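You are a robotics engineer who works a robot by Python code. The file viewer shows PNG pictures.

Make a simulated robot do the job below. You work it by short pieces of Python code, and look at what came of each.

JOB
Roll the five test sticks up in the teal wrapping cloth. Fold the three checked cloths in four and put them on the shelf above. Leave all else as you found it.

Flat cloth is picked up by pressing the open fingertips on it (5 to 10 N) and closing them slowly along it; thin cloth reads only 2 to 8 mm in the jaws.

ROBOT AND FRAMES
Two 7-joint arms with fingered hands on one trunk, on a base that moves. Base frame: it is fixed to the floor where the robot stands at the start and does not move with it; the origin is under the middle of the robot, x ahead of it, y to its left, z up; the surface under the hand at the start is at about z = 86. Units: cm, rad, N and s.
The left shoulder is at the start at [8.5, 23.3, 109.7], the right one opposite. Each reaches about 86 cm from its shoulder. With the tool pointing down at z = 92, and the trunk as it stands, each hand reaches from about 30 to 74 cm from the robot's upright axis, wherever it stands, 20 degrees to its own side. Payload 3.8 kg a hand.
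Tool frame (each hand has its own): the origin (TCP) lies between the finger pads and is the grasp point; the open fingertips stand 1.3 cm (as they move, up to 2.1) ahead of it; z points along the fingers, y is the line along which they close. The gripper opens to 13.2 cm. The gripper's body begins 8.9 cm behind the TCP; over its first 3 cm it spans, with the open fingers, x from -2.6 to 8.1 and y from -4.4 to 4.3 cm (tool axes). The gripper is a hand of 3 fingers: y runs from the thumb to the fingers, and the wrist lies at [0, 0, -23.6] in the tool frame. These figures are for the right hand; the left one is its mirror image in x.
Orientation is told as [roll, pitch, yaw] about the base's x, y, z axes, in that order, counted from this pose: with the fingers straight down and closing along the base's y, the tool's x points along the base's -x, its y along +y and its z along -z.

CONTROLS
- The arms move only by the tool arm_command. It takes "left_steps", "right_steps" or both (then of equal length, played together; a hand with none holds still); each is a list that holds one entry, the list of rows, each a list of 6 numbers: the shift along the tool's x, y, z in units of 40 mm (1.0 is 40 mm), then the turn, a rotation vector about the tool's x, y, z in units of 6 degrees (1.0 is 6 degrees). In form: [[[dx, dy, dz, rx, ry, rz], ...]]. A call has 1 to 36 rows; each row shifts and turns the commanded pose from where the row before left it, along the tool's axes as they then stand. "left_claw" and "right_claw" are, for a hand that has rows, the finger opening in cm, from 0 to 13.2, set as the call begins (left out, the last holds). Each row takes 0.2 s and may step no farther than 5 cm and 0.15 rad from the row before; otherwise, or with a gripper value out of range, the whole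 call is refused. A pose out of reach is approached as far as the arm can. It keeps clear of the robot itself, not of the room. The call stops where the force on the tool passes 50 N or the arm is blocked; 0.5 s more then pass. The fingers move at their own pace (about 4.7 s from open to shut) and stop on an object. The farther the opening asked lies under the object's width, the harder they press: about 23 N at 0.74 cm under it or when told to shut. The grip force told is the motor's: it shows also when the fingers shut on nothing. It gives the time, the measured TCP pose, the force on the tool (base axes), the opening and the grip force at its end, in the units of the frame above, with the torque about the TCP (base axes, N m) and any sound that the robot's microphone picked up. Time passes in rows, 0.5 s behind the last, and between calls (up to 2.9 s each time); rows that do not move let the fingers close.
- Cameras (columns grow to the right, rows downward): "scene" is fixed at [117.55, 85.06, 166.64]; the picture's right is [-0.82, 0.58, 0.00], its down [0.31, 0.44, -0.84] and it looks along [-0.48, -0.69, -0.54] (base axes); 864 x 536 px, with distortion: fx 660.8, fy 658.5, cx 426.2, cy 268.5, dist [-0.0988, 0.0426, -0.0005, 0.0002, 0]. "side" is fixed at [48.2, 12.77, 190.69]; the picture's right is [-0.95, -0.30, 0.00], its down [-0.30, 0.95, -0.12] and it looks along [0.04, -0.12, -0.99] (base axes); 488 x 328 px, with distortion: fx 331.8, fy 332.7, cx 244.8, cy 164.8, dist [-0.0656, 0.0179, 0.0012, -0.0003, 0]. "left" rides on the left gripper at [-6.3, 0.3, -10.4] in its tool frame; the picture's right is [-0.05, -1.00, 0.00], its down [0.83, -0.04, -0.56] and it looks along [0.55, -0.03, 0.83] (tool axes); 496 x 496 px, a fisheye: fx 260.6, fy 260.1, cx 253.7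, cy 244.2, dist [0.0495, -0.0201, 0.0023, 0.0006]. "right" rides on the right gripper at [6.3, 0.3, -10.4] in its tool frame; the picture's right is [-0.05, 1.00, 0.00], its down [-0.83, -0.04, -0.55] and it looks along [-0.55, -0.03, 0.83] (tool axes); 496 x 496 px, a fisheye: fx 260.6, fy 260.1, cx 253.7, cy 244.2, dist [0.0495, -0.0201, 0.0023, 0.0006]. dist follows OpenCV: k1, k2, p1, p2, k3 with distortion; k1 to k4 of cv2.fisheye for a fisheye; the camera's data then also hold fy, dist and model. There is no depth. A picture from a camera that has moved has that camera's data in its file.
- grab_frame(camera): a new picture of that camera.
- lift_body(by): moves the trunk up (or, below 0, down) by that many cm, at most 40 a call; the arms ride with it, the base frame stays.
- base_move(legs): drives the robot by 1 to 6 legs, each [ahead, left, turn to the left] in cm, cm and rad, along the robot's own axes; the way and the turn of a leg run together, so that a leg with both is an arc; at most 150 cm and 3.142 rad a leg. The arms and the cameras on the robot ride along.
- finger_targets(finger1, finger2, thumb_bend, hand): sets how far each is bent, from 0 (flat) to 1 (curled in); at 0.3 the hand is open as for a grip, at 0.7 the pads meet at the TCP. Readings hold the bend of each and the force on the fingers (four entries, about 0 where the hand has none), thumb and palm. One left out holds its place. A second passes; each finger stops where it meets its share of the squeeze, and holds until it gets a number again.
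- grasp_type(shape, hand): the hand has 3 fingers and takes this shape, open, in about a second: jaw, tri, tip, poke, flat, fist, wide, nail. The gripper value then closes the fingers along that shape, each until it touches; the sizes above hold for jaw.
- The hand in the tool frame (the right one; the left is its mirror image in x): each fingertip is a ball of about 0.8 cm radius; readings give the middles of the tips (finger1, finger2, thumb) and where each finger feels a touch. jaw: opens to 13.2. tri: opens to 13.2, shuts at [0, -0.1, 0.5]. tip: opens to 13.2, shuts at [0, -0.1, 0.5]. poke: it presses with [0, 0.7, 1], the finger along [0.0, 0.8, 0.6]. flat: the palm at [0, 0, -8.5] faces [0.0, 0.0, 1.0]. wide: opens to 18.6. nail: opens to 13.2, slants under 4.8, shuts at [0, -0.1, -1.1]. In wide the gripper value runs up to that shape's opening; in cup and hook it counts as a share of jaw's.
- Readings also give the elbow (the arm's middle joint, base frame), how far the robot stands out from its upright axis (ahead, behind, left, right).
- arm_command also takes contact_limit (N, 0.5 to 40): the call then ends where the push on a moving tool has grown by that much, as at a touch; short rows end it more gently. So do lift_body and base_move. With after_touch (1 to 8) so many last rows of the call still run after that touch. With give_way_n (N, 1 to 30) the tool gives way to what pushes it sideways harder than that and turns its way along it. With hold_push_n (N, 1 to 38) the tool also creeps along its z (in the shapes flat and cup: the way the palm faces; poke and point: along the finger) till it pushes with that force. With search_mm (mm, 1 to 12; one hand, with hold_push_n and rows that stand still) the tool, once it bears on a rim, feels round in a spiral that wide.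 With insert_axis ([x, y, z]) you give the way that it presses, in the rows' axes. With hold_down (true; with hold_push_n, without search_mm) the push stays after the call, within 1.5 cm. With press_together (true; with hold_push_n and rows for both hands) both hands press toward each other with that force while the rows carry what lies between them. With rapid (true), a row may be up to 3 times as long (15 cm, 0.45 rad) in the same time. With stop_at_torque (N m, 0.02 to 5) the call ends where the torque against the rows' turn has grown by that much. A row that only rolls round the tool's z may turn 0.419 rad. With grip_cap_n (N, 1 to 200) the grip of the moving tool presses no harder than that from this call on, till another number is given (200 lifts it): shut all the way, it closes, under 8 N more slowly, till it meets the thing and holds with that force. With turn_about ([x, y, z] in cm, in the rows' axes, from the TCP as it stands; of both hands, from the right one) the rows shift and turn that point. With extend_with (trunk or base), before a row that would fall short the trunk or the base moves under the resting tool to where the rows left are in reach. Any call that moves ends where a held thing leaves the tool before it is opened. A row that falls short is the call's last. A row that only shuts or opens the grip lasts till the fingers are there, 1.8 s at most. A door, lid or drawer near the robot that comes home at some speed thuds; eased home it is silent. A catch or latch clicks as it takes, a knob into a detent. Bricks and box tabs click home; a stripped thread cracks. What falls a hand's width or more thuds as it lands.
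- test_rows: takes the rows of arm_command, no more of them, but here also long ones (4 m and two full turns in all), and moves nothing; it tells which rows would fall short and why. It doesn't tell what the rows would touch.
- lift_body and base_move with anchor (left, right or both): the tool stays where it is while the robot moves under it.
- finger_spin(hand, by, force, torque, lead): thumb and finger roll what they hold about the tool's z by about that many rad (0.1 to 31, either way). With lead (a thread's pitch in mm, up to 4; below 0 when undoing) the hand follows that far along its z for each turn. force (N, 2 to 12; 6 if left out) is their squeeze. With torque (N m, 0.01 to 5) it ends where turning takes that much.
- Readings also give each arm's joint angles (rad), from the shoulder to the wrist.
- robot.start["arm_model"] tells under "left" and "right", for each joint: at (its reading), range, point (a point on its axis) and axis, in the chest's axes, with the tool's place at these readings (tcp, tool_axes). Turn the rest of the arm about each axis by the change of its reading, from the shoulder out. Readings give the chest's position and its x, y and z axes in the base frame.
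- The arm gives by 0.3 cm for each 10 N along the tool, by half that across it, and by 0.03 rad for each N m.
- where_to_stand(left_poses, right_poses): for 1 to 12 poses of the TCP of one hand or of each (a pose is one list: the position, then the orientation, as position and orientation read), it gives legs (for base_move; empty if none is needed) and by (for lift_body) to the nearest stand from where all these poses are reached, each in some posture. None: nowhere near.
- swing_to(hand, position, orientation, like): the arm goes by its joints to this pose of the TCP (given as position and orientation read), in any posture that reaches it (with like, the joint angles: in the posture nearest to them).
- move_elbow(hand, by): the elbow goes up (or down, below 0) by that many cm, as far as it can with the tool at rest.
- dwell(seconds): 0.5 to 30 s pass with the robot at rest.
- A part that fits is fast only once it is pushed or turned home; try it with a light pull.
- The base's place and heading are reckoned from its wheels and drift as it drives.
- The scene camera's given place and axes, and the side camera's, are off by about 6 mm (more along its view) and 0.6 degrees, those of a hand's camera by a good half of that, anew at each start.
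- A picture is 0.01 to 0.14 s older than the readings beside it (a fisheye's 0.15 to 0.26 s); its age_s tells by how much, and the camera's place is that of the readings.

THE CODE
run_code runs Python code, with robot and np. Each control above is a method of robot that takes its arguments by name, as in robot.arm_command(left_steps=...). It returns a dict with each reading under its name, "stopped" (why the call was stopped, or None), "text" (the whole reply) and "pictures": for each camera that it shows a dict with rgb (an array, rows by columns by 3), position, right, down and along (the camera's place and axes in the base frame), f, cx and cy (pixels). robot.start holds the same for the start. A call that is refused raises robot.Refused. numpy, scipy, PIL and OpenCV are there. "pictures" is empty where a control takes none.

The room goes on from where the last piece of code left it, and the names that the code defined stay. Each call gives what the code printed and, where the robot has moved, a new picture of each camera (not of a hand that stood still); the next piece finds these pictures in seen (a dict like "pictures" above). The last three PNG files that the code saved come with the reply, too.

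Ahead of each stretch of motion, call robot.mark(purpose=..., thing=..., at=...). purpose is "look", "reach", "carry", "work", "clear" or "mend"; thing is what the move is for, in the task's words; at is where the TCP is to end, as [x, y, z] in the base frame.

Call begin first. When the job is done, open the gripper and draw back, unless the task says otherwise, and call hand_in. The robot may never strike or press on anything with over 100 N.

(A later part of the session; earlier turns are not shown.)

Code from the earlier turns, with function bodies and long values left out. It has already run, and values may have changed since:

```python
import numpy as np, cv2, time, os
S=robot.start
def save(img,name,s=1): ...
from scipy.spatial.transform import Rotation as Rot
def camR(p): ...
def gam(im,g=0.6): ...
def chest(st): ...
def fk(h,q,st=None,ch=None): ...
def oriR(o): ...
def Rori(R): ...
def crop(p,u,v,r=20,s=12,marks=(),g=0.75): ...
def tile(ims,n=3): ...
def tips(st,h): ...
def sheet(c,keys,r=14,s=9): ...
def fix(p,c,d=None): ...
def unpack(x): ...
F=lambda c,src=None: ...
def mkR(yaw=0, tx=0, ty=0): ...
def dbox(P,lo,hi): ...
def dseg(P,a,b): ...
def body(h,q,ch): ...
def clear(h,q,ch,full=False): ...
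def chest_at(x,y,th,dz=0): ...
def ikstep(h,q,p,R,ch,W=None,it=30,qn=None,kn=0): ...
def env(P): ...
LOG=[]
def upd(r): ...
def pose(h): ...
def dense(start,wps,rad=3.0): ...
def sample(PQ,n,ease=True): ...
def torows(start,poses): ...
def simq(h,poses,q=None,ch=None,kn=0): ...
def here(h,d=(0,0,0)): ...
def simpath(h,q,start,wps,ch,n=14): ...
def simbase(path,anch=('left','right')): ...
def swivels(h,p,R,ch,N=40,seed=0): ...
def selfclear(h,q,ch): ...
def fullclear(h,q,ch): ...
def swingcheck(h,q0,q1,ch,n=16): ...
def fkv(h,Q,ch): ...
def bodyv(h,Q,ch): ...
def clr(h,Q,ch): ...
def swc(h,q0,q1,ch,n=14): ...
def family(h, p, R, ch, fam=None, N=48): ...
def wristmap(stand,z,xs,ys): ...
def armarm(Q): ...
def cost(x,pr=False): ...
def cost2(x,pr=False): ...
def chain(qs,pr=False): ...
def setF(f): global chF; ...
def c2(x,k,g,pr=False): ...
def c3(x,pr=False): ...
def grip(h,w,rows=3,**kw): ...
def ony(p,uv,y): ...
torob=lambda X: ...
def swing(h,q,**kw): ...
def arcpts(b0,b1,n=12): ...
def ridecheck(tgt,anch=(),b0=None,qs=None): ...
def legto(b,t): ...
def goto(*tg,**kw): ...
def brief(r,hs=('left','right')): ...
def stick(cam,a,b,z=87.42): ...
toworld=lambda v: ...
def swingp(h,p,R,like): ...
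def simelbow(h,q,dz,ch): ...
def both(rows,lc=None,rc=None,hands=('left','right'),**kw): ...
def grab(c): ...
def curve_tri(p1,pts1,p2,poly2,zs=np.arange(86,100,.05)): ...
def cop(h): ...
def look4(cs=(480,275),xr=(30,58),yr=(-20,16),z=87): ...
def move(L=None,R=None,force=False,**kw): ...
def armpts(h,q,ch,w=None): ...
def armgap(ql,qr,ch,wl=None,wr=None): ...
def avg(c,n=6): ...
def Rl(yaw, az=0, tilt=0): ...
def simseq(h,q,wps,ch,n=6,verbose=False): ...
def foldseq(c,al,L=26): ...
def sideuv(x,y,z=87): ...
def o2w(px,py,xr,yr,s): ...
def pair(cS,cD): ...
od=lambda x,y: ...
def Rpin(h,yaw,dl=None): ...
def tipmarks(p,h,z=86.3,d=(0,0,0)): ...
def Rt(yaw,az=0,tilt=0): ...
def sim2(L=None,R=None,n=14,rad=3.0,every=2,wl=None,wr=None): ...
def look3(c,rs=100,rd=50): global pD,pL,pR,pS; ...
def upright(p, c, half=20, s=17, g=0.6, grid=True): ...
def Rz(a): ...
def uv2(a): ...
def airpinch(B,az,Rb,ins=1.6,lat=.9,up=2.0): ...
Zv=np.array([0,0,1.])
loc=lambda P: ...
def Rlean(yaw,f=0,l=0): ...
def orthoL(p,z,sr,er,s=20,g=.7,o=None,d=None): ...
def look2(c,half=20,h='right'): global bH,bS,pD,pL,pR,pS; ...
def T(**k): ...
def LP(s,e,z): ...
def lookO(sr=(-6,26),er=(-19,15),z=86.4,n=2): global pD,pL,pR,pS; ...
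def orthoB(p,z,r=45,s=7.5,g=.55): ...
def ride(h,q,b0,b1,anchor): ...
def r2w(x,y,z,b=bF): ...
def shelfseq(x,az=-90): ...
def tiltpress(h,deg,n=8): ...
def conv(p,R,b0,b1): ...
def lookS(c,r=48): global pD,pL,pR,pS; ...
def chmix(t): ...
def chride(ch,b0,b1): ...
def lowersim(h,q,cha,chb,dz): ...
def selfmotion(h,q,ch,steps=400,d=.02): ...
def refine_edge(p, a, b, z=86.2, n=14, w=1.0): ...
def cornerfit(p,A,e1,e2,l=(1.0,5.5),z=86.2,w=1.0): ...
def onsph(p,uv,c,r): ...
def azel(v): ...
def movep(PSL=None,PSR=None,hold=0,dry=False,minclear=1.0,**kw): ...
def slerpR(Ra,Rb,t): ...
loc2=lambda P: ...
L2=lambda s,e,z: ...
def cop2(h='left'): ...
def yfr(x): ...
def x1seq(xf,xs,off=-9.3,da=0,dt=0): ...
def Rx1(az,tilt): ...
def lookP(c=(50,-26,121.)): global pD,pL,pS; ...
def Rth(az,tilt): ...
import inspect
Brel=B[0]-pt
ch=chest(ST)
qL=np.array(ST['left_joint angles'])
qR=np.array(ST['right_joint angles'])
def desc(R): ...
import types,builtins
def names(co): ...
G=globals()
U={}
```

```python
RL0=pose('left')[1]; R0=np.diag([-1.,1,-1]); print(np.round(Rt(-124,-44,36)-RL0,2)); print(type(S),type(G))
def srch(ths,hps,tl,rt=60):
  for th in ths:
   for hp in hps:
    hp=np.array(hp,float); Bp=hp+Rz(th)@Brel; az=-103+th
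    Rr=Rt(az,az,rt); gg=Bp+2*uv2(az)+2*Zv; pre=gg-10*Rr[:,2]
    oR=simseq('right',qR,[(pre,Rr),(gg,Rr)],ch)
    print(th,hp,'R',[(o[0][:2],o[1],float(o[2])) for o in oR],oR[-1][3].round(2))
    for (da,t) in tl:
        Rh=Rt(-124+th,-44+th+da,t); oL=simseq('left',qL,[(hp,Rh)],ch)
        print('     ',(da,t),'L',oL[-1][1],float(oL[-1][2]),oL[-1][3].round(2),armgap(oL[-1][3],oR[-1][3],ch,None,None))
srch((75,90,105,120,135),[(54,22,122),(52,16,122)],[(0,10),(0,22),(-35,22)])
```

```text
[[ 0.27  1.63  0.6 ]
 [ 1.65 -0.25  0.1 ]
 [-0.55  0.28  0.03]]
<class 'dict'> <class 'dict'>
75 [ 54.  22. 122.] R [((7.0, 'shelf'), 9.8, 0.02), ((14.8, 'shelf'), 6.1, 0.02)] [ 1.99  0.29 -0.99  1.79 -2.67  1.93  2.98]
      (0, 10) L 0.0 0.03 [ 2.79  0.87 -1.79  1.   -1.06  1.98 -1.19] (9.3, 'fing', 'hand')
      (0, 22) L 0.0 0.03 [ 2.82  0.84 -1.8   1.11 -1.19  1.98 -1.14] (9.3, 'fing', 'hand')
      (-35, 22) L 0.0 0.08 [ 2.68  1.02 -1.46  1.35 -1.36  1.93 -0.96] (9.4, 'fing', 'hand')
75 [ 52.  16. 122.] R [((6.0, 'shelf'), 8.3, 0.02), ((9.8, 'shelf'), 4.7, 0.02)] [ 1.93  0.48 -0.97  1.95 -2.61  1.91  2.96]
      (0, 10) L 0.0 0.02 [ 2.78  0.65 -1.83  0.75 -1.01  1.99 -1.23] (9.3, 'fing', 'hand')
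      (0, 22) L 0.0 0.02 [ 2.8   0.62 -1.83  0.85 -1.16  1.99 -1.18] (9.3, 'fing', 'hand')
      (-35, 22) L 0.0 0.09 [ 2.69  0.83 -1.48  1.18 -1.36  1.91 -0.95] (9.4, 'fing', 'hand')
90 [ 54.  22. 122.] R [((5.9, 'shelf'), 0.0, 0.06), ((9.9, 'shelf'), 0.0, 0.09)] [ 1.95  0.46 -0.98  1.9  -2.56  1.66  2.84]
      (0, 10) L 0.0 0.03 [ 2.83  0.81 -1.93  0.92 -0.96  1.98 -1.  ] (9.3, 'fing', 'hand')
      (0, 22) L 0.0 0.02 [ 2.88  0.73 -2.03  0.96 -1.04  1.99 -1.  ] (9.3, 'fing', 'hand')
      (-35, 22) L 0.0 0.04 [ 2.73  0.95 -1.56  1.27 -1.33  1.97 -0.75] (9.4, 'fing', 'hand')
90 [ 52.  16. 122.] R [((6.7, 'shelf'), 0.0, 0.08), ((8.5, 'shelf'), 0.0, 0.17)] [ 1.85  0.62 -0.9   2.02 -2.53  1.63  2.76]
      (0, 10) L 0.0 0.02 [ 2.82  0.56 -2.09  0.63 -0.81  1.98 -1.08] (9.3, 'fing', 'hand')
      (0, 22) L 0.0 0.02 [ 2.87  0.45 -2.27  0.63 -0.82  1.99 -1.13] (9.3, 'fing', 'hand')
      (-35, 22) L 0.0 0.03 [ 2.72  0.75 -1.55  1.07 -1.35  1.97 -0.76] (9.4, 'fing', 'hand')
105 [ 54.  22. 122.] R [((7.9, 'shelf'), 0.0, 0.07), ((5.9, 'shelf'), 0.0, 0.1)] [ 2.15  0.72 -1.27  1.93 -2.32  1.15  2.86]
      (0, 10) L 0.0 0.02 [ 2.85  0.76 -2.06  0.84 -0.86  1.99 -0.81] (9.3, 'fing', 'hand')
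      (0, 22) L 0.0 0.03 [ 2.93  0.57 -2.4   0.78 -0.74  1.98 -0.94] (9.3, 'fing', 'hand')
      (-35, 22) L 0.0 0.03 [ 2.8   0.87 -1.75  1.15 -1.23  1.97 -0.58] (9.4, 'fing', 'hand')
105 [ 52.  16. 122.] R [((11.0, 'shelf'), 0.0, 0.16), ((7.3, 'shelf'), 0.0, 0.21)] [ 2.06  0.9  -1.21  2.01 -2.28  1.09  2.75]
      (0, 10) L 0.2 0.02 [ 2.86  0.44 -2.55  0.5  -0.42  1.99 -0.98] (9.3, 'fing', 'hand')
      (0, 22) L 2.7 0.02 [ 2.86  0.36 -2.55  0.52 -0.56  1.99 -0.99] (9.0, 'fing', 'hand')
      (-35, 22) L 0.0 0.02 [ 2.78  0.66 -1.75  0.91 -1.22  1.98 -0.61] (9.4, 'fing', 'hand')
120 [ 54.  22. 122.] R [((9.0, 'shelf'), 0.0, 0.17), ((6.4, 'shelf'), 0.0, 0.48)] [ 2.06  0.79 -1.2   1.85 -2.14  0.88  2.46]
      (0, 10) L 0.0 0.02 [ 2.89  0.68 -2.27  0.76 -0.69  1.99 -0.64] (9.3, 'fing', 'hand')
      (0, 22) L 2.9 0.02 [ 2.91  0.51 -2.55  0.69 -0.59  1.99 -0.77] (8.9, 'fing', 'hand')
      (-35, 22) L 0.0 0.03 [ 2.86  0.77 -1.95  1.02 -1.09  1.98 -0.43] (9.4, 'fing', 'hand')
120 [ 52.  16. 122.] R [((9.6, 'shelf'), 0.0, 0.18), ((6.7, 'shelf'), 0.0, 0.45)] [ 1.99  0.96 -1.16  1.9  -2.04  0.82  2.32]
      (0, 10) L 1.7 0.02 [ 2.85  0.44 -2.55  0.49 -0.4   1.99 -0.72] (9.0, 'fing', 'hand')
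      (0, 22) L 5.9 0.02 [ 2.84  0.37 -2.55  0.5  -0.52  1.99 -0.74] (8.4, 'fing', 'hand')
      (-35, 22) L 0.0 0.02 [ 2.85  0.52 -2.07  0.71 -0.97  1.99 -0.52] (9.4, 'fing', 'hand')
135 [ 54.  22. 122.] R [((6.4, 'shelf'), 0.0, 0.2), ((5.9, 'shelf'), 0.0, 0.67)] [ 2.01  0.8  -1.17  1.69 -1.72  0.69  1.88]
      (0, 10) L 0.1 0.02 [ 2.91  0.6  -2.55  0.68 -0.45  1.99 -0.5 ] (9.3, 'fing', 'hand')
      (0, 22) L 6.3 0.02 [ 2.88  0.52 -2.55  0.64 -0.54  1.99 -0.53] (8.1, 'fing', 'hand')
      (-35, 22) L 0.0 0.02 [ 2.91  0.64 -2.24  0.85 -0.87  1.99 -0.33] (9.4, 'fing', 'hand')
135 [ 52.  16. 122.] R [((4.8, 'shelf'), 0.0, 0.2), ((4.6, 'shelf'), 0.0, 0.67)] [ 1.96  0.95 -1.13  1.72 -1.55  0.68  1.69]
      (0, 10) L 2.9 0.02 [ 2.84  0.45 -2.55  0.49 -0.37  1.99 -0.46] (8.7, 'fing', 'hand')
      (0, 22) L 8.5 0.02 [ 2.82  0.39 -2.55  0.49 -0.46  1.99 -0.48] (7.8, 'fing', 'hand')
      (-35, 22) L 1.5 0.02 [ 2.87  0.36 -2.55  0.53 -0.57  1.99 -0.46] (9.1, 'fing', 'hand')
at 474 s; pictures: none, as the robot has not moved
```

```python
RL0=pose('left')[1]; print(np.round(Rt(-124,-44,36)-RL0,2)); print(np.round(fk('left',qL,ch=ch)[1]-RL0,2))
srch((120,135,150),[(54,25,122),(54,30,122),(50,30,122)],[(0,5),(-90,15),(-60,20),(-90,30)])
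```

```text
[[ 0.02 -0.01 -0.01]
 [-0.01 -0.02 -0.01]
 [ 0.    0.    0.  ]]
[[ 0. -0.  0.]
 [-0.  0. -0.]
 [-0.  0.  0.]]
120 [ 54.  25. 122.] R [((8.5, 'shelf'), 0.0, 0.17), ((6.0, 'shelf'), 0.0, 0.43)] [ 2.09  0.73 -1.21  1.85 -2.18  0.91  2.54]
      (0, 5) L 0.0 0.02 [ 2.84  0.92 -1.94  0.98 -0.88  1.99 -0.48] (9.3, 'fing', 'hand')
      (-90, 15) L 0.0 0.08 [ 2.7   1.11 -1.49  1.35 -1.23  1.93 -0.22] (9.3, 'fing', 'hand')
      (-60, 20) L 0.0 0.02 [ 2.77  1.02 -1.62  1.32 -1.26  1.98 -0.25] (9.4, 'fing', 'hand')
      (-90, 30) L 0.0 0.17 [ 2.7   1.19 -1.44  1.63 -1.42  1.84 -0.08] (9.3, 'fing', 'hand')
120 [ 54.  30. 122.] R [((6.9, 'shelf'), 0.0, 0.17), ((6.1, 'shelf'), 0.0, 0.3)] [ 2.16  0.62 -1.25  1.83 -2.24  0.96  2.66]
      (0, 5) L 0.0 0.02 [ 2.91  1.07 -1.97  1.16 -0.89  1.98 -0.46] (9.3, 'fing', 'hand')
      (-90, 15) L 0.0 0.05 [ 2.71  1.26 -1.47  1.48 -1.21  1.96 -0.22] (9.3, 'fing', 'hand')
      (-60, 20) L 0.0 0.02 [ 2.82  1.17 -1.66  1.47 -1.23  1.98 -0.25] (9.4, 'fing', 'hand')
      (-90, 30) L 0.0 0.13 [ 2.71  1.33 -1.42  1.75 -1.39  1.87 -0.1 ] (9.3, 'fing', 'hand')
120 [ 50.  30. 122.] R [((8.0, 'shelf'), 0.0, 0.16), ((6.0, 'shelf'), 0.0, 0.21)] [ 2.16  0.68 -1.25  2.   -2.27  1.02  2.76]
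      (0, 5) L 0.0 0.02 [ 2.93  1.12 -1.88  1.32 -0.87  1.98 -0.31] (9.3, 'fing', 'hand')
      (-90, 15) L 0.0 0.05 [ 2.76  1.27 -1.47  1.6  -1.14  1.95 -0.1 ] (9.3, 'fing', 'hand')
      (-60, 20) L 0.0 0.02 [ 2.88  1.17 -1.66  1.58 -1.15  1.99 -0.13] (9.4, 'fing', 'hand')
      (-90, 30) L 0.0 0.11 [ 2.76  1.32 -1.41  1.83 -1.32  1.89  0.01] (9.3, 'fing', 'hand')
135 [ 54.  25. 122.] R [((7.0, 'shelf'), 0.0, 0.2), ((6.3, 'shelf'), 0.0, 0.65)] [ 2.04  0.75 -1.18  1.7  -1.8   0.7   2.  ]
      (0, 5) L 0.0 0.02 [ 2.86  0.9  -2.01  0.95 -0.83  1.98 -0.25] (9.3, 'fing', 'hand')
      (-90, 15) L 0.0 0.03 [ 2.7   1.07 -1.51  1.31 -1.24  1.97  0.02] (9.3, 'fing', 'hand')
      (-60, 20) L 0.0 0.03 [ 2.84  0.94 -1.81  1.22 -1.17  1.98 -0.07] (9.4, 'fing', 'hand')
      (-90, 30) L 0.0 0.06 [ 2.71  1.1  -1.47  1.55 -1.44  1.95  0.15] (9.3, 'fing', 'hand')
135 [ 54.  30. 122.] R [((7.2, 'shelf'), 0.0, 0.19), ((6.0, 'shelf'), 0.0, 0.62)] [ 2.09  0.65 -1.21  1.71 -1.93  0.73  2.16]
      (0, 5) L 0.0 0.02 [ 2.91  1.06 -2.01  1.13 -0.86  1.98 -0.22] (9.3, 'fing', 'hand')
      (-90, 15) L 0.0 0.02 [ 2.75  1.21 -1.54  1.45 -1.21  1.98  0.02] (9.3, 'fing', 'hand')
      (-60, 20) L 0.0 0.02 [ 2.9   1.09 -1.83  1.39 -1.16  1.98 -0.05] (9.4, 'fing', 'hand')
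      (-90, 30) L 0.0 0.03 [ 2.72  1.25 -1.45  1.69 -1.42  1.97  0.14] (9.3, 'fing', 'hand')
135 [ 50.  30. 122.] R [((8.7, 'shelf'), 0.0, 0.18), ((6.0, 'shelf'), 0.0, 0.47)] [ 2.08  0.73 -1.2   1.88 -2.    0.77  2.3 ]
      (0, 5) L 0.0 0.02 [ 2.94  1.11 -1.92  1.3  -0.84  1.98 -0.07] (9.3, 'fing', 'hand')
      (-90, 15) L 0.0 0.02 [ 2.8   1.22 -1.55  1.56 -1.13  1.98  0.14] (9.3, 'fing', 'hand')
      (-60, 20) L 0.1 0.02 [ 2.95  1.1  -1.82  1.5  -1.09  1.99  0.07] (9.4, 'fing', 'hand')
      (-90, 30) L 0.0 0.02 [ 2.79  1.24 -1.47  1.77 -1.33  1.98  0.26] (9.3, 'fing', 'hand')
150 [ 54.  25. 122.] R [((4.1, 'shelf'), 0.0, 0.21), ((5.1, 'shelf'), 0.0, 0.92)] [ 1.99  0.68 -1.1   1.47 -1.32  0.75  1.32]
      (0, 5) L 0.0 0.02 [ 2.87  0.88 -2.06  0.92 -0.78  1.98 -0.02] (9.3, 'fing', 'hand')
      (-90, 15) L 0.0 0.02 [ 2.76  1.02 -1.63  1.25 -1.2   1.99  0.24] (9.3, 'fing', 'hand')
      (-60, 20) L 0.0 0.02 [ 2.9   0.85 -2.    1.1  -1.04  1.98  0.09] (9.4, 'fing', 'hand')
      (-90, 30) L 0.0 0.02 [ 2.78  1.01 -1.62  1.45 -1.39  1.99  0.34] (9.3, 'fing', 'hand')
150 [ 54.  30. 122.] R [((5.5, 'shelf'), 0.0, 0.2), ((6.1, 'shelf'), 0.0, 0.88)] [ 2.03  0.6  -1.13  1.5  -1.43  0.71  1.48]
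      (0, 5) L 0.0 0.02 [ 2.92  1.05 -2.04  1.11 -0.83  1.98  0.02] (9.3, 'fing', 'hand')
      (-90, 15) L 0.0 0.02 [ 2.82  1.16 -1.68  1.4  -1.17  1.98  0.24] (9.3, 'fing', 'hand')
      (-60, 20) L 0.2 0.02 [ 2.95  1.01 -1.98  1.29 -1.07  1.99  0.12] (9.3, 'fing', 'hand')
      (-90, 30) L 0.0 0.02 [ 2.85  1.16 -1.67  1.6  -1.35  1.98  0.34] (9.3, 'fing', 'hand')
150 [ 50.  30. 122.] R [((6.2, 'shelf'), 0.0, 0.2), ((6.2, 'shelf'), 0.0, 0.7)] [ 2.03  0.71 -1.16  1.69 -1.51  0.67  1.63]
      (0, 5) L 0.6 0.02 [ 2.94  1.1  -1.95  1.28 -0.81  1.98  0.18] (9.3, 'fing', 'hand')
      (-90, 15) L 0.0 0.02 [ 2.88  1.18 -1.68  1.52 -1.09  1.98  0.36] (9.3, 'fing', 'hand')
      (-60, 20) L 1.9 0.02 [ 2.95  1.04 -1.91  1.42 -1.03  1.99  0.27] (8.5, 'fing', 'hand')
      (-90, 30) L 0.0 0.02 [ 2.91  1.15 -1.69  1.69 -1.26  1.99  0.45] (9.3, 'fing', 'hand')
at 474 s; pictures: none, as the robot has not moved
```

```python
WL=[((53.3,29,122.5),Rt(-59,-10,26)),((54,24,121),Rt(6,5,15))]
WR=[((26,6,104),Rt(55,30,42)),((42.5,14,106),Rt(32,32,60))]
Q=sim2(WL,WR,n=18,every=2)
```

```text
l [ 52.  34. 125.] q[ 2.69  1.55 -1.26  1.86 -1.32  1.79 -1.96] e0.0 (14.1, 'beak', 'upper') self20 | r [ 19.   8. 108.] q[ 2.15  1.57 -0.83  2.37 -0.93  1.48  1.13] e0.0 (11.5, 'wall', 'upper') self10 |  (33.9, 'upper', 'upper')
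l [ 53.  32. 124.] q[ 2.7   1.46 -1.3   1.83 -1.35  1.84 -1.68] e0.0 (14.3, 'beak', 'upper') self20 | r [ 21.   8. 107.] q[ 2.06  1.63 -0.85  2.39 -0.99  1.33  1.15] e0.0 (11.2, 'wall', 'upper') self11 |  (34.0, 'upper', 'upper')
l [ 53.  31. 123.] q[ 2.7   1.37 -1.35  1.76 -1.36  1.89 -1.4 ] e0.0 (14.5, 'beak', 'upper') self19 | r [ 23.   7. 106.] q[ 1.97  1.68 -0.87  2.4  -1.06  1.17  1.17] e0.0 (11.1, 'wall', 'upper') self12 |  (34.0, 'upper', 'upper')
l [ 53.  29. 123.] q[ 2.71  1.28 -1.39  1.67 -1.36  1.92 -1.15] e0.0 (14.7, 'beak', 'upper') self19 | r [ 25.   6. 105.] q[ 1.89  1.71 -0.91  2.42 -1.13  1.    1.22] e0.0 (11.0, 'wall', 'upper') self13 |  (34.1, 'upper', 'upper')
l [ 53.  28. 122.] q[ 2.71  1.22 -1.43  1.59 -1.34  1.95 -0.91] e0.0 (14.8, 'beak', 'upper') self18 | r [ 28.   7. 104.] q[ 1.87  1.65 -0.94  2.39 -1.23  0.9   1.36] e0.0 (10.6, 'wall', 'upper') self14 |  (32.5, 'fing', 'fing')
l [ 54.  27. 122.] q[ 2.71  1.16 -1.46  1.52 -1.33  1.96 -0.66] e0.0 (14.8, 'beak', 'upper') self18 | r [ 32.   9. 105.] q[ 1.88  1.52 -0.98  2.34 -1.36  0.84  1.54] e0.0 (10.2, 'wall', 'upper') self15 |  (28.3, 'fing', 'fing')
l [ 54.  26. 122.] q[ 2.7   1.11 -1.49  1.43 -1.3   1.96 -0.43] e0.0 (14.9, 'beak', 'upper') self17 | r [ 36.  11. 105.] q[ 1.89  1.39 -1.02  2.28 -1.49  0.78  1.72] e0.0 (10.5, 'wall', 'upper') self17 |  (24.1, 'fing', 'fing')
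l [ 54.  25. 121.] q[ 2.7   1.06 -1.51  1.35 -1.27  1.97 -0.2 ] e0.0 (14.9, 'beak', 'upper') self17 | r [ 40.  13. 106.] q[ 1.9   1.27 -1.05  2.21 -1.63  0.73  1.9 ] e0.0 (10.0, 'shelf', 'fore') self19 |  (19.7, 'fing', 'fing')
l [ 54.  24. 121.] q[ 2.69  1.04 -1.53  1.3  -1.24  1.96 -0.06] e0.0 (14.9, 'beak', 'upper') self17 | r [ 42.  14. 106.] q[ 1.9   1.19 -1.06  2.16 -1.72  0.7   2.02] e0.0 (9.2, 'shelf', 'fore') self19 |  (16.9, 'fing', 'fing')
at 474 s; pictures: none, as the robot has not moved
```

```python
robot.mark(purpose="reach",thing="beige checked cloth (second corner)",at=[42.5,14,106])
move(L=WL,R=WR,n=22,hold=3,rc=2.8)
look3((53,22,106),rd=68)
```

```text
t 479.1 stopped: None
  left [ 53.95  23.98 120.98] [ -0.3 -15.2   6.2] F [0.2, -0.8, -0.4] w 0.0 gf 22.6 elb [ 44.  50. 131.] q [ 2.68  1.04 -1.5   1.31 -1.26  1.97 -0.05] (14.9, 'beak', 'upper')
  right [ 42.5   13.98 105.97] [  0.  -60.1  32.2] F [0.1, -0.3, 0.8] w 2.82 gf 0.0 elb [  3. -17. 113.] q [ 1.89  1.19 -1.06  2.16 -1.72  0.7   2.01] (9.1, 'shelf', 'fore')
at 479 s; pictures: scene, right, left, side, a.png
```

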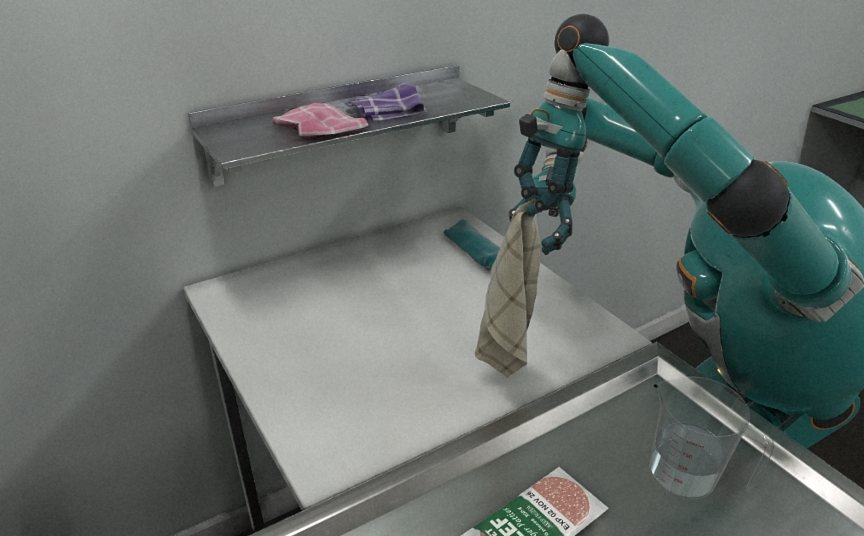

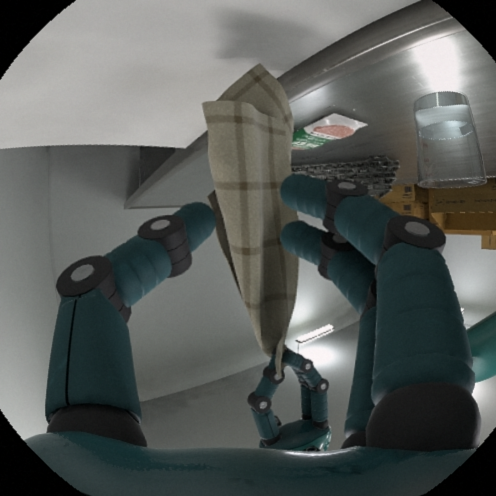

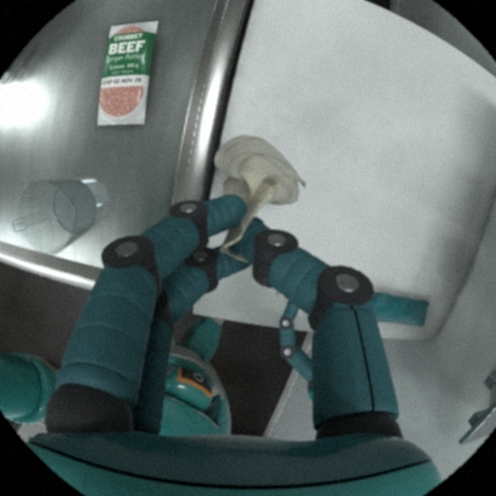

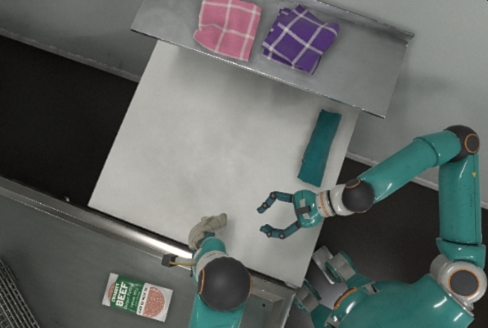

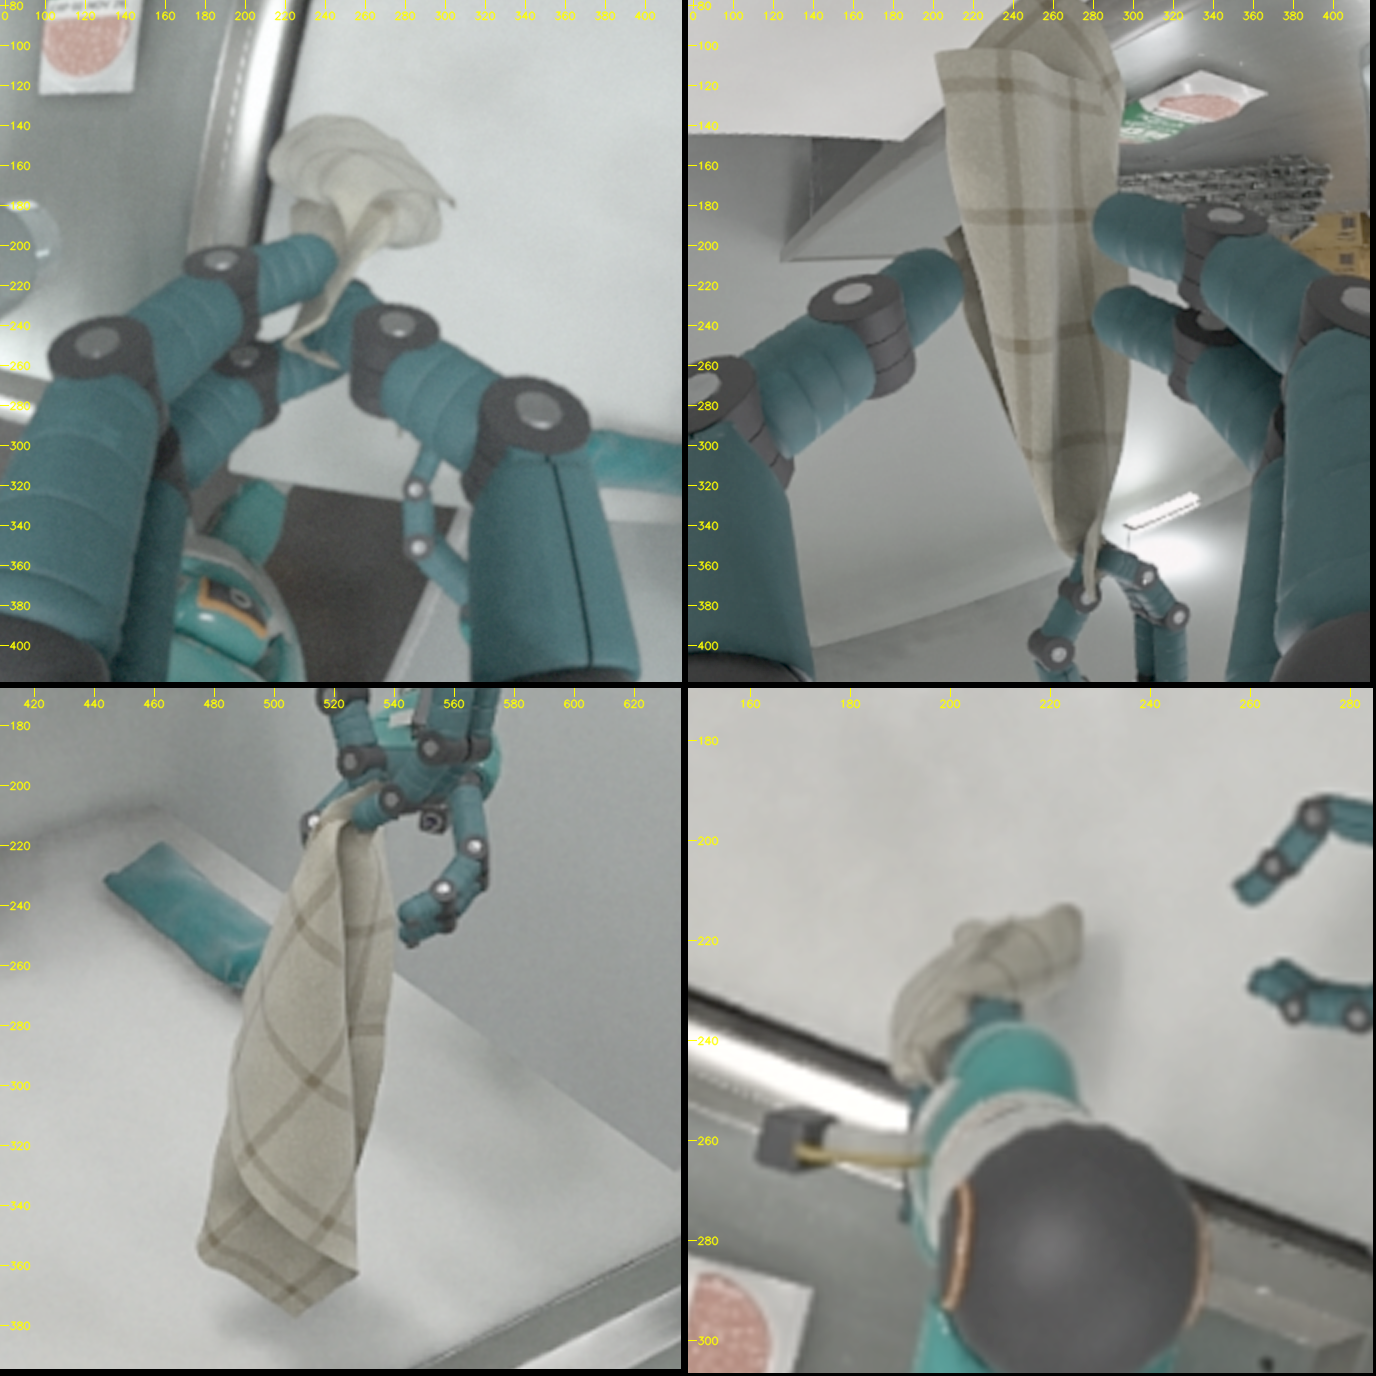

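```python
pS=avg('scene',3); pD=avg('side',3); pL=avg('left',3); pR=avg('right',3)
save(tile([crop(pS,515,290,r=100,s=4,g=.6),crop(pD,208,232,r=36,s=11,g=.8),crop(pL,262,185,r=66,s=6,g=.8),crop(pR,248,210,r=160,s=2.5 if 0 else 2,g=.6)],2),'a.png')
```

```text
at 480 s; pictures: a.png
```

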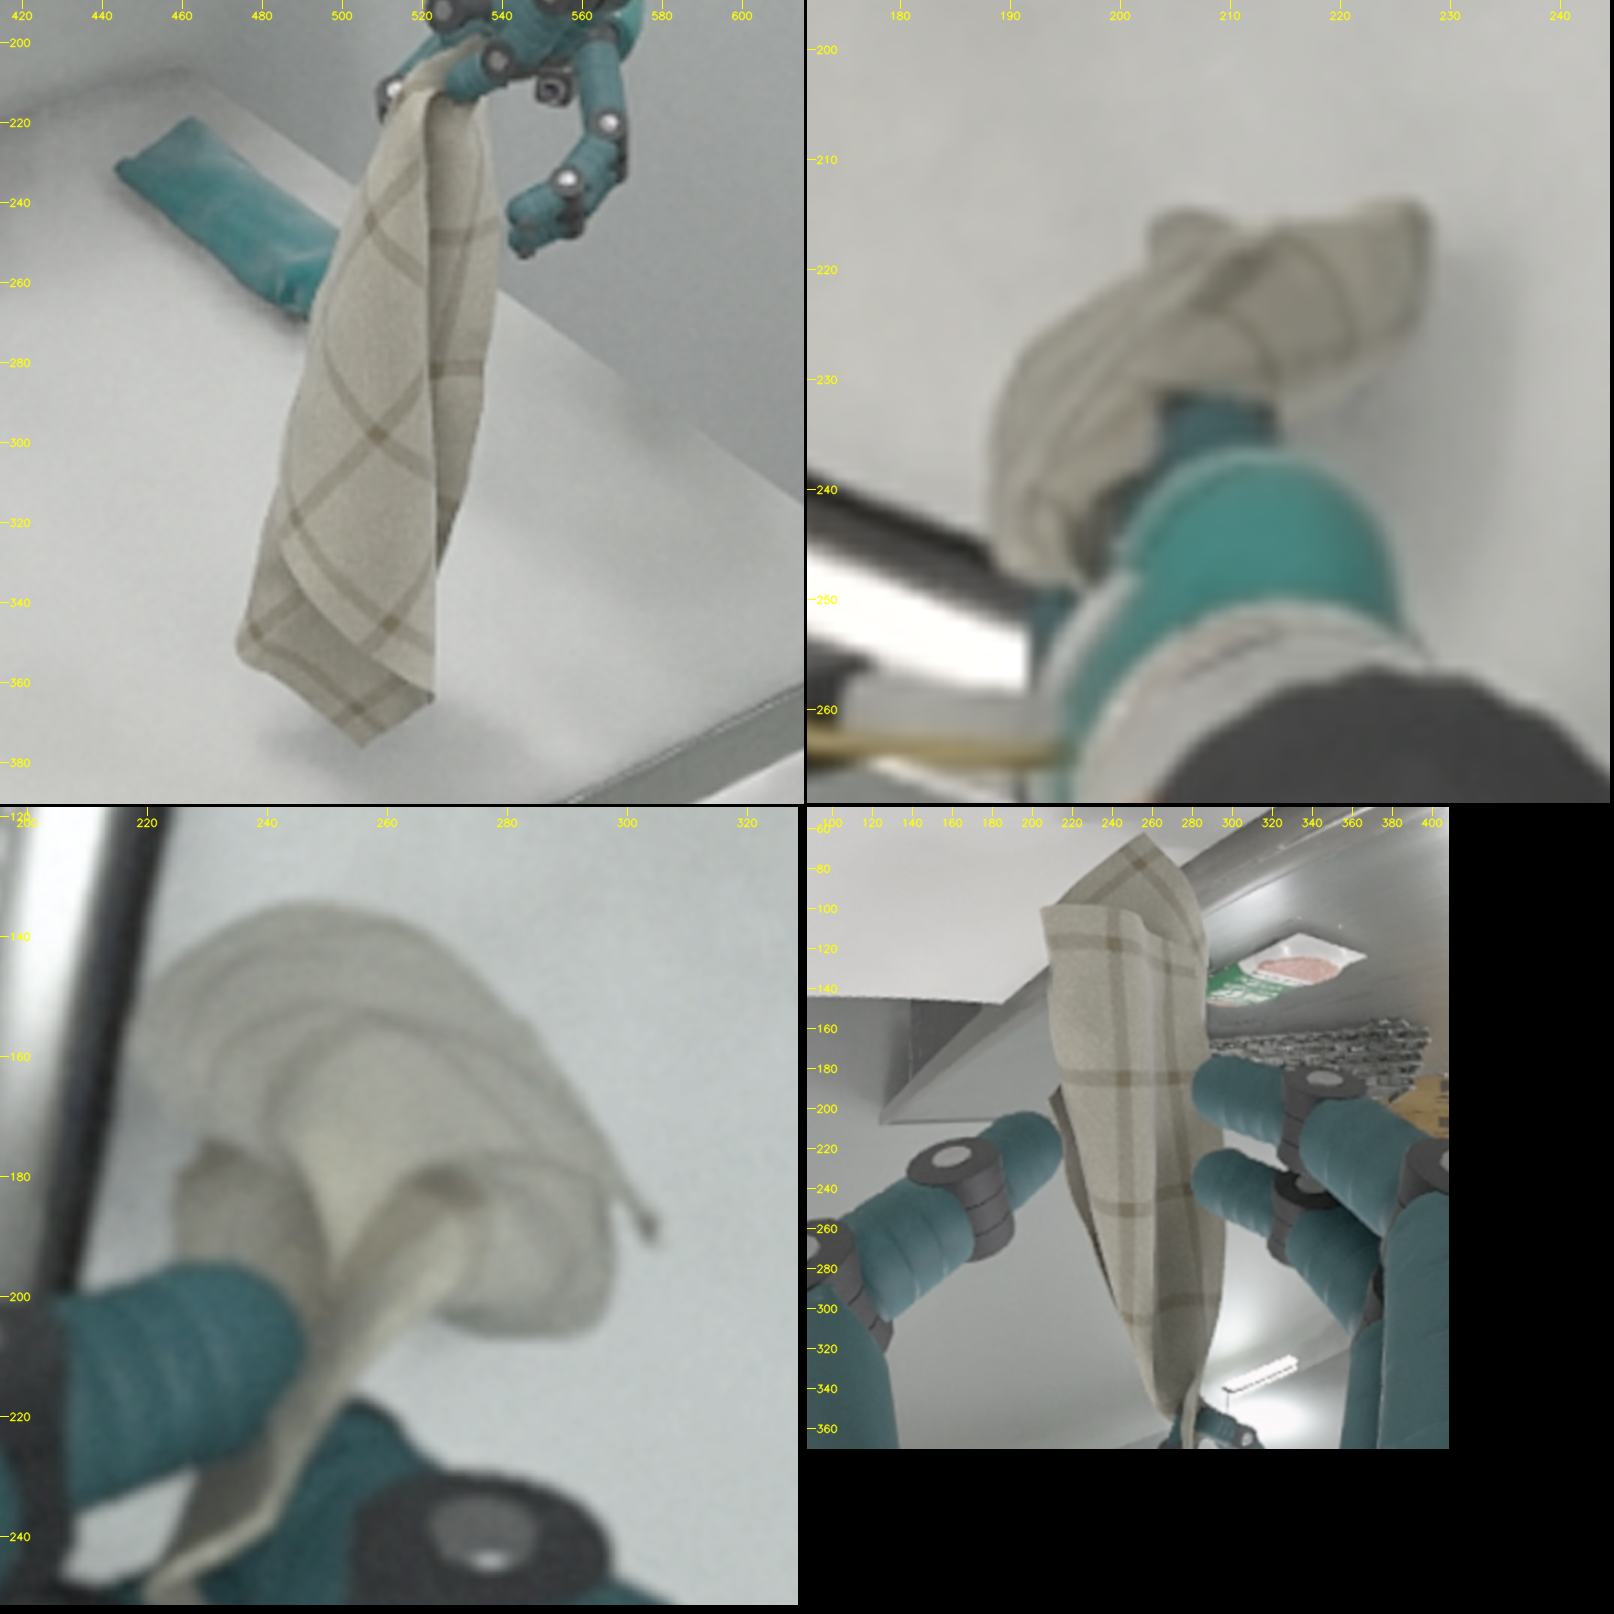

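```python
print('B',T(R=(208,195),L=(304,190)),T(R=(208,195),D=(204,215)),T(R=(208,195),L=(304,190),D=(204,215)))
print('D',T(R=(204,99),D=(227,215)))
ims=[]
for i in range(8):
    for k in range(2): p=grab('left')
    ims.append(crop(p,262,185,r=66,s=3,g=.8))
save(tile(ims,4),'a.png')
```

```text
B (array([ 55.18,  17.09, 103.05]), [0.07, 0.07]) (array([ 57.99,  17.89, 102.7 ]), [0.19, 0.19]) (array([ 56.55,  17.47, 103.23]), [0.35, 1.4, 1.45])
D (array([52.71, 16.05, 94.79]), [0.18, 0.18])
at 480 s; pictures: a.png
```

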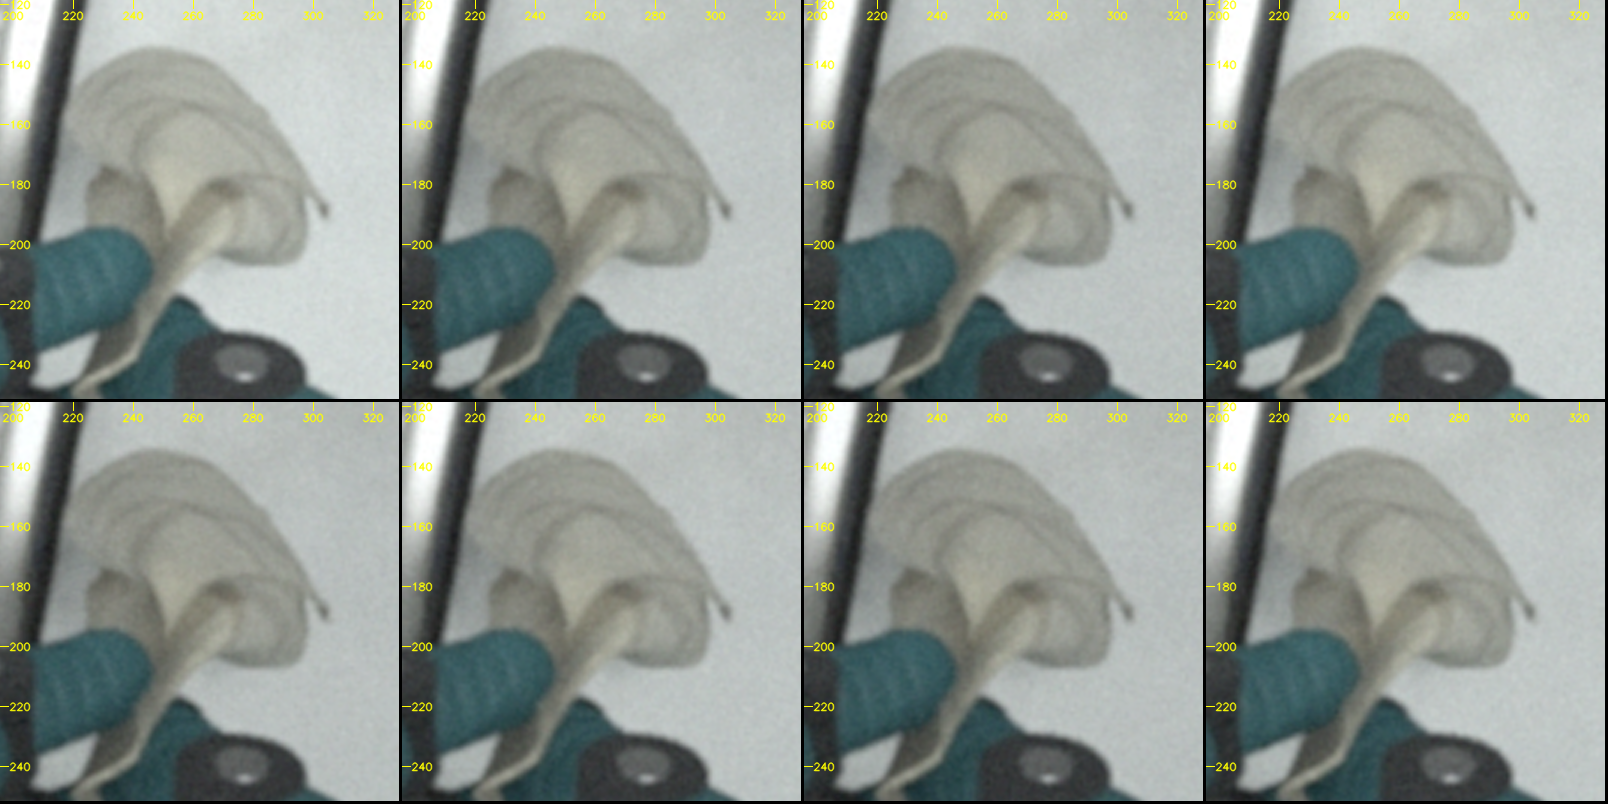

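```python
pS=avg('scene',3); pD=avg('side',3); pL=avg('left',3); pR=avg('right',3)
save(tile([crop(pS,515,290,r=100,s=4,g=.6),crop(pD,208,232,r=36,s=11,g=.8),crop(pL,262,185,r=66,s=6,g=.8),crop(pR,248,280,r=100,s=4,g=.6)],2),'a.png')
```

```text
at 480 s; pictures: a.png
```

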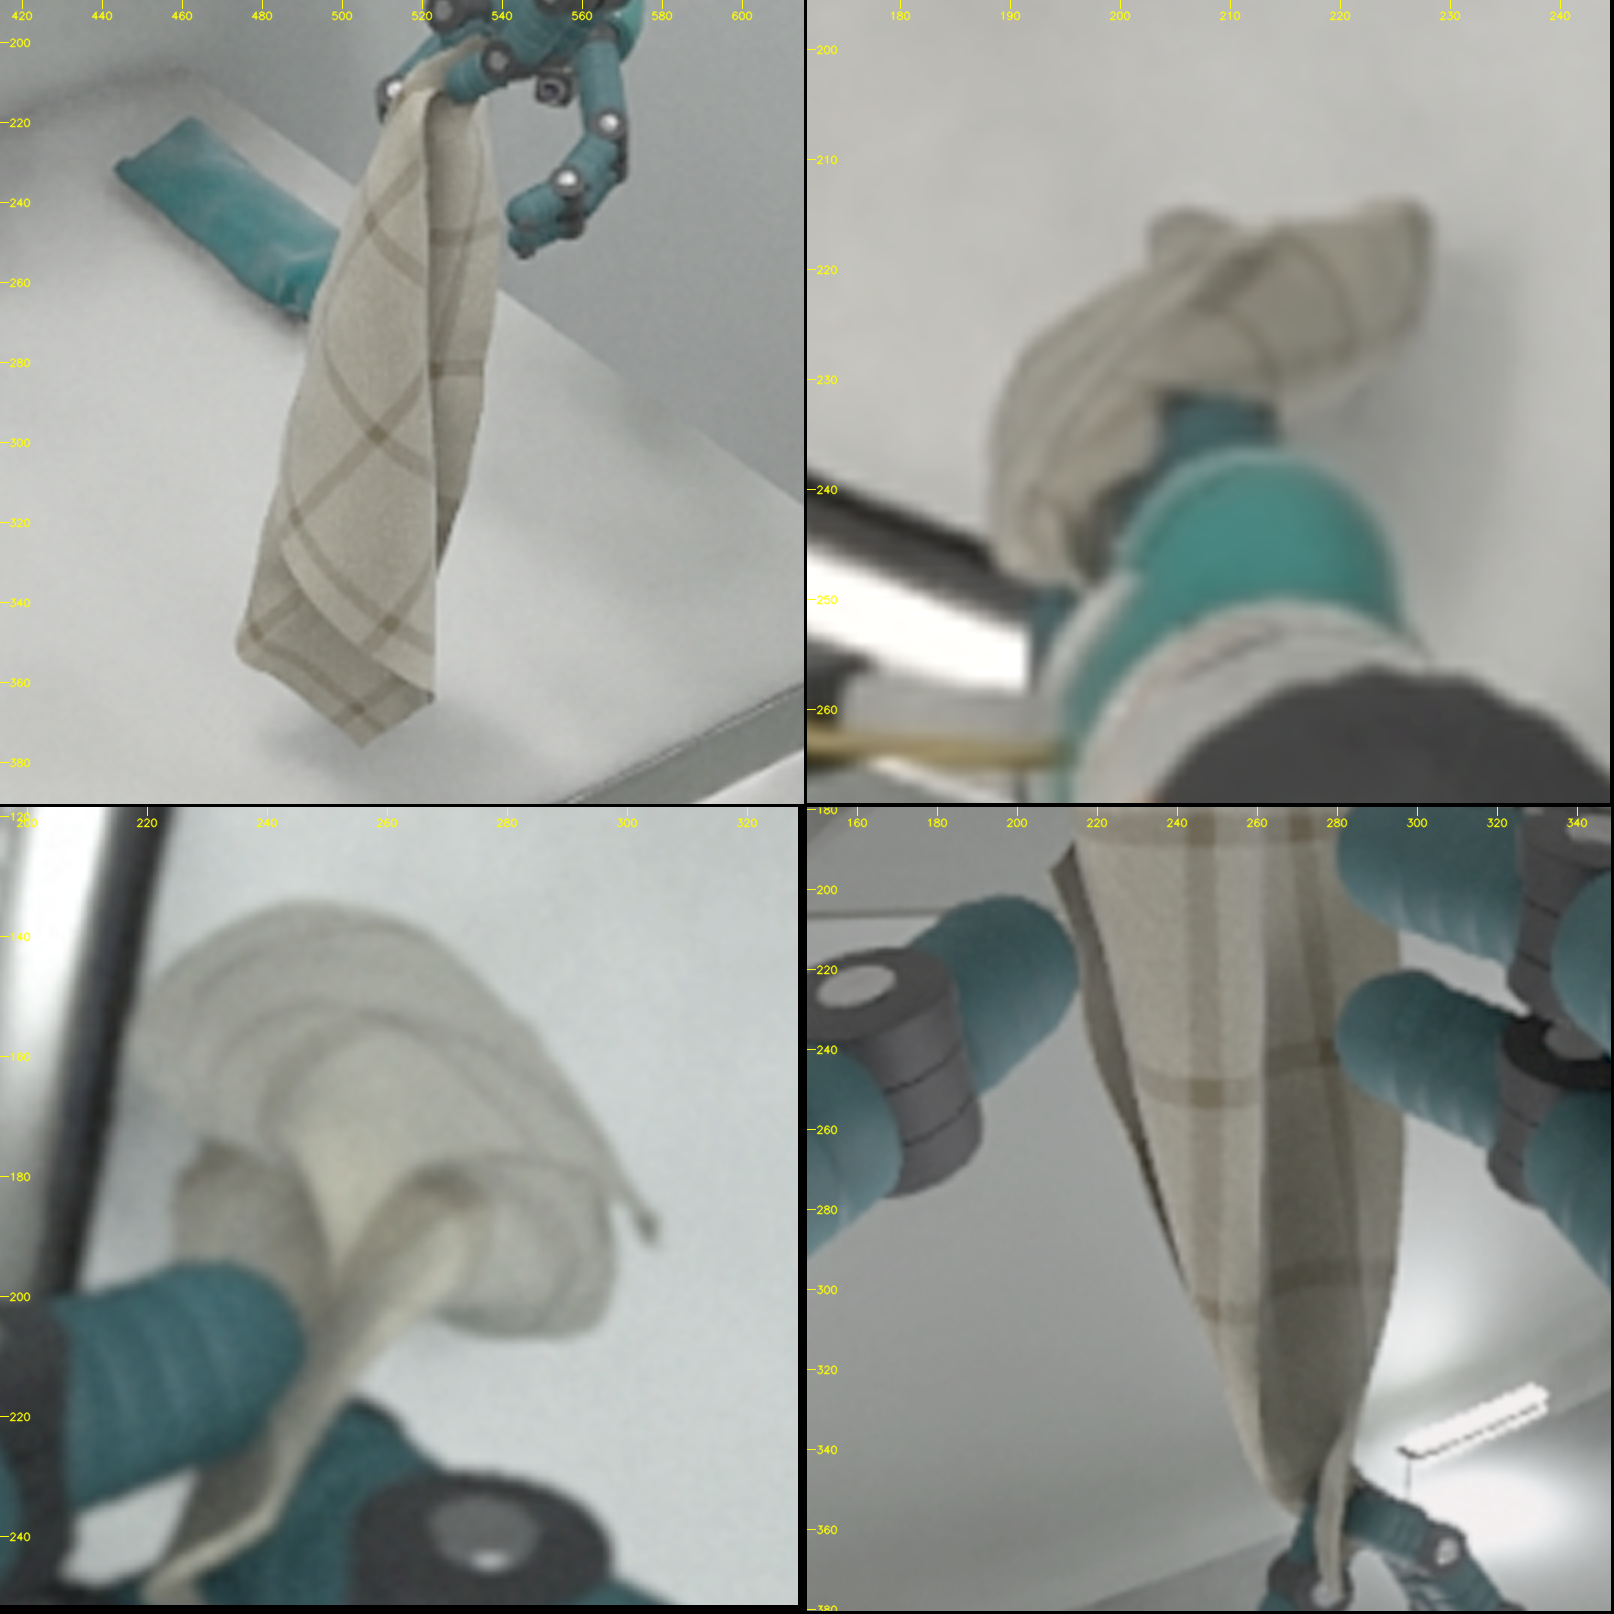

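```python
RG=Rt(48,48,62)
pre=np.array([53.1,13.6,105.6])
sim2(None,[(pre,RG)],n=8,every=4)
robot.mark(purpose="reach",thing="beige checked cloth (second corner)",at=pre.tolist())
move(R=[((48,12.3,106),Rt(42,42,61)),(pre,RG)],n=9,hold=1)
look3((55,18,104),rd=40)
```

```text
r [ 48.  14. 106.] q[ 1.87  1.04 -1.05  1.86 -1.4   0.69  1.52] e0.0 (5.8, 'shelf', 'fore') self18 |  (14.8, 'fing', 'fing')
r [ 53.  14. 106.] q[ 1.84  0.85 -0.97  1.53 -1.18  0.83  1.11] e0.0 (5.4, 'shelf', 'fore') self17 |  (13.7, 'fing', 'fing')
t 482.2 stopped: None
  right [ 53.04  13.58 105.57] [  0.2 -61.7  47.7] F [-0.2, -0.2, 0.8] w 2.82 gf 0.1 elb [ 12. -13. 109.] q [ 1.84  0.85 -0.96  1.54 -1.2   0.84  1.12] (5.5, 'shelf', 'fore')
at 482 s; pictures: scene, right, side, a.png
```

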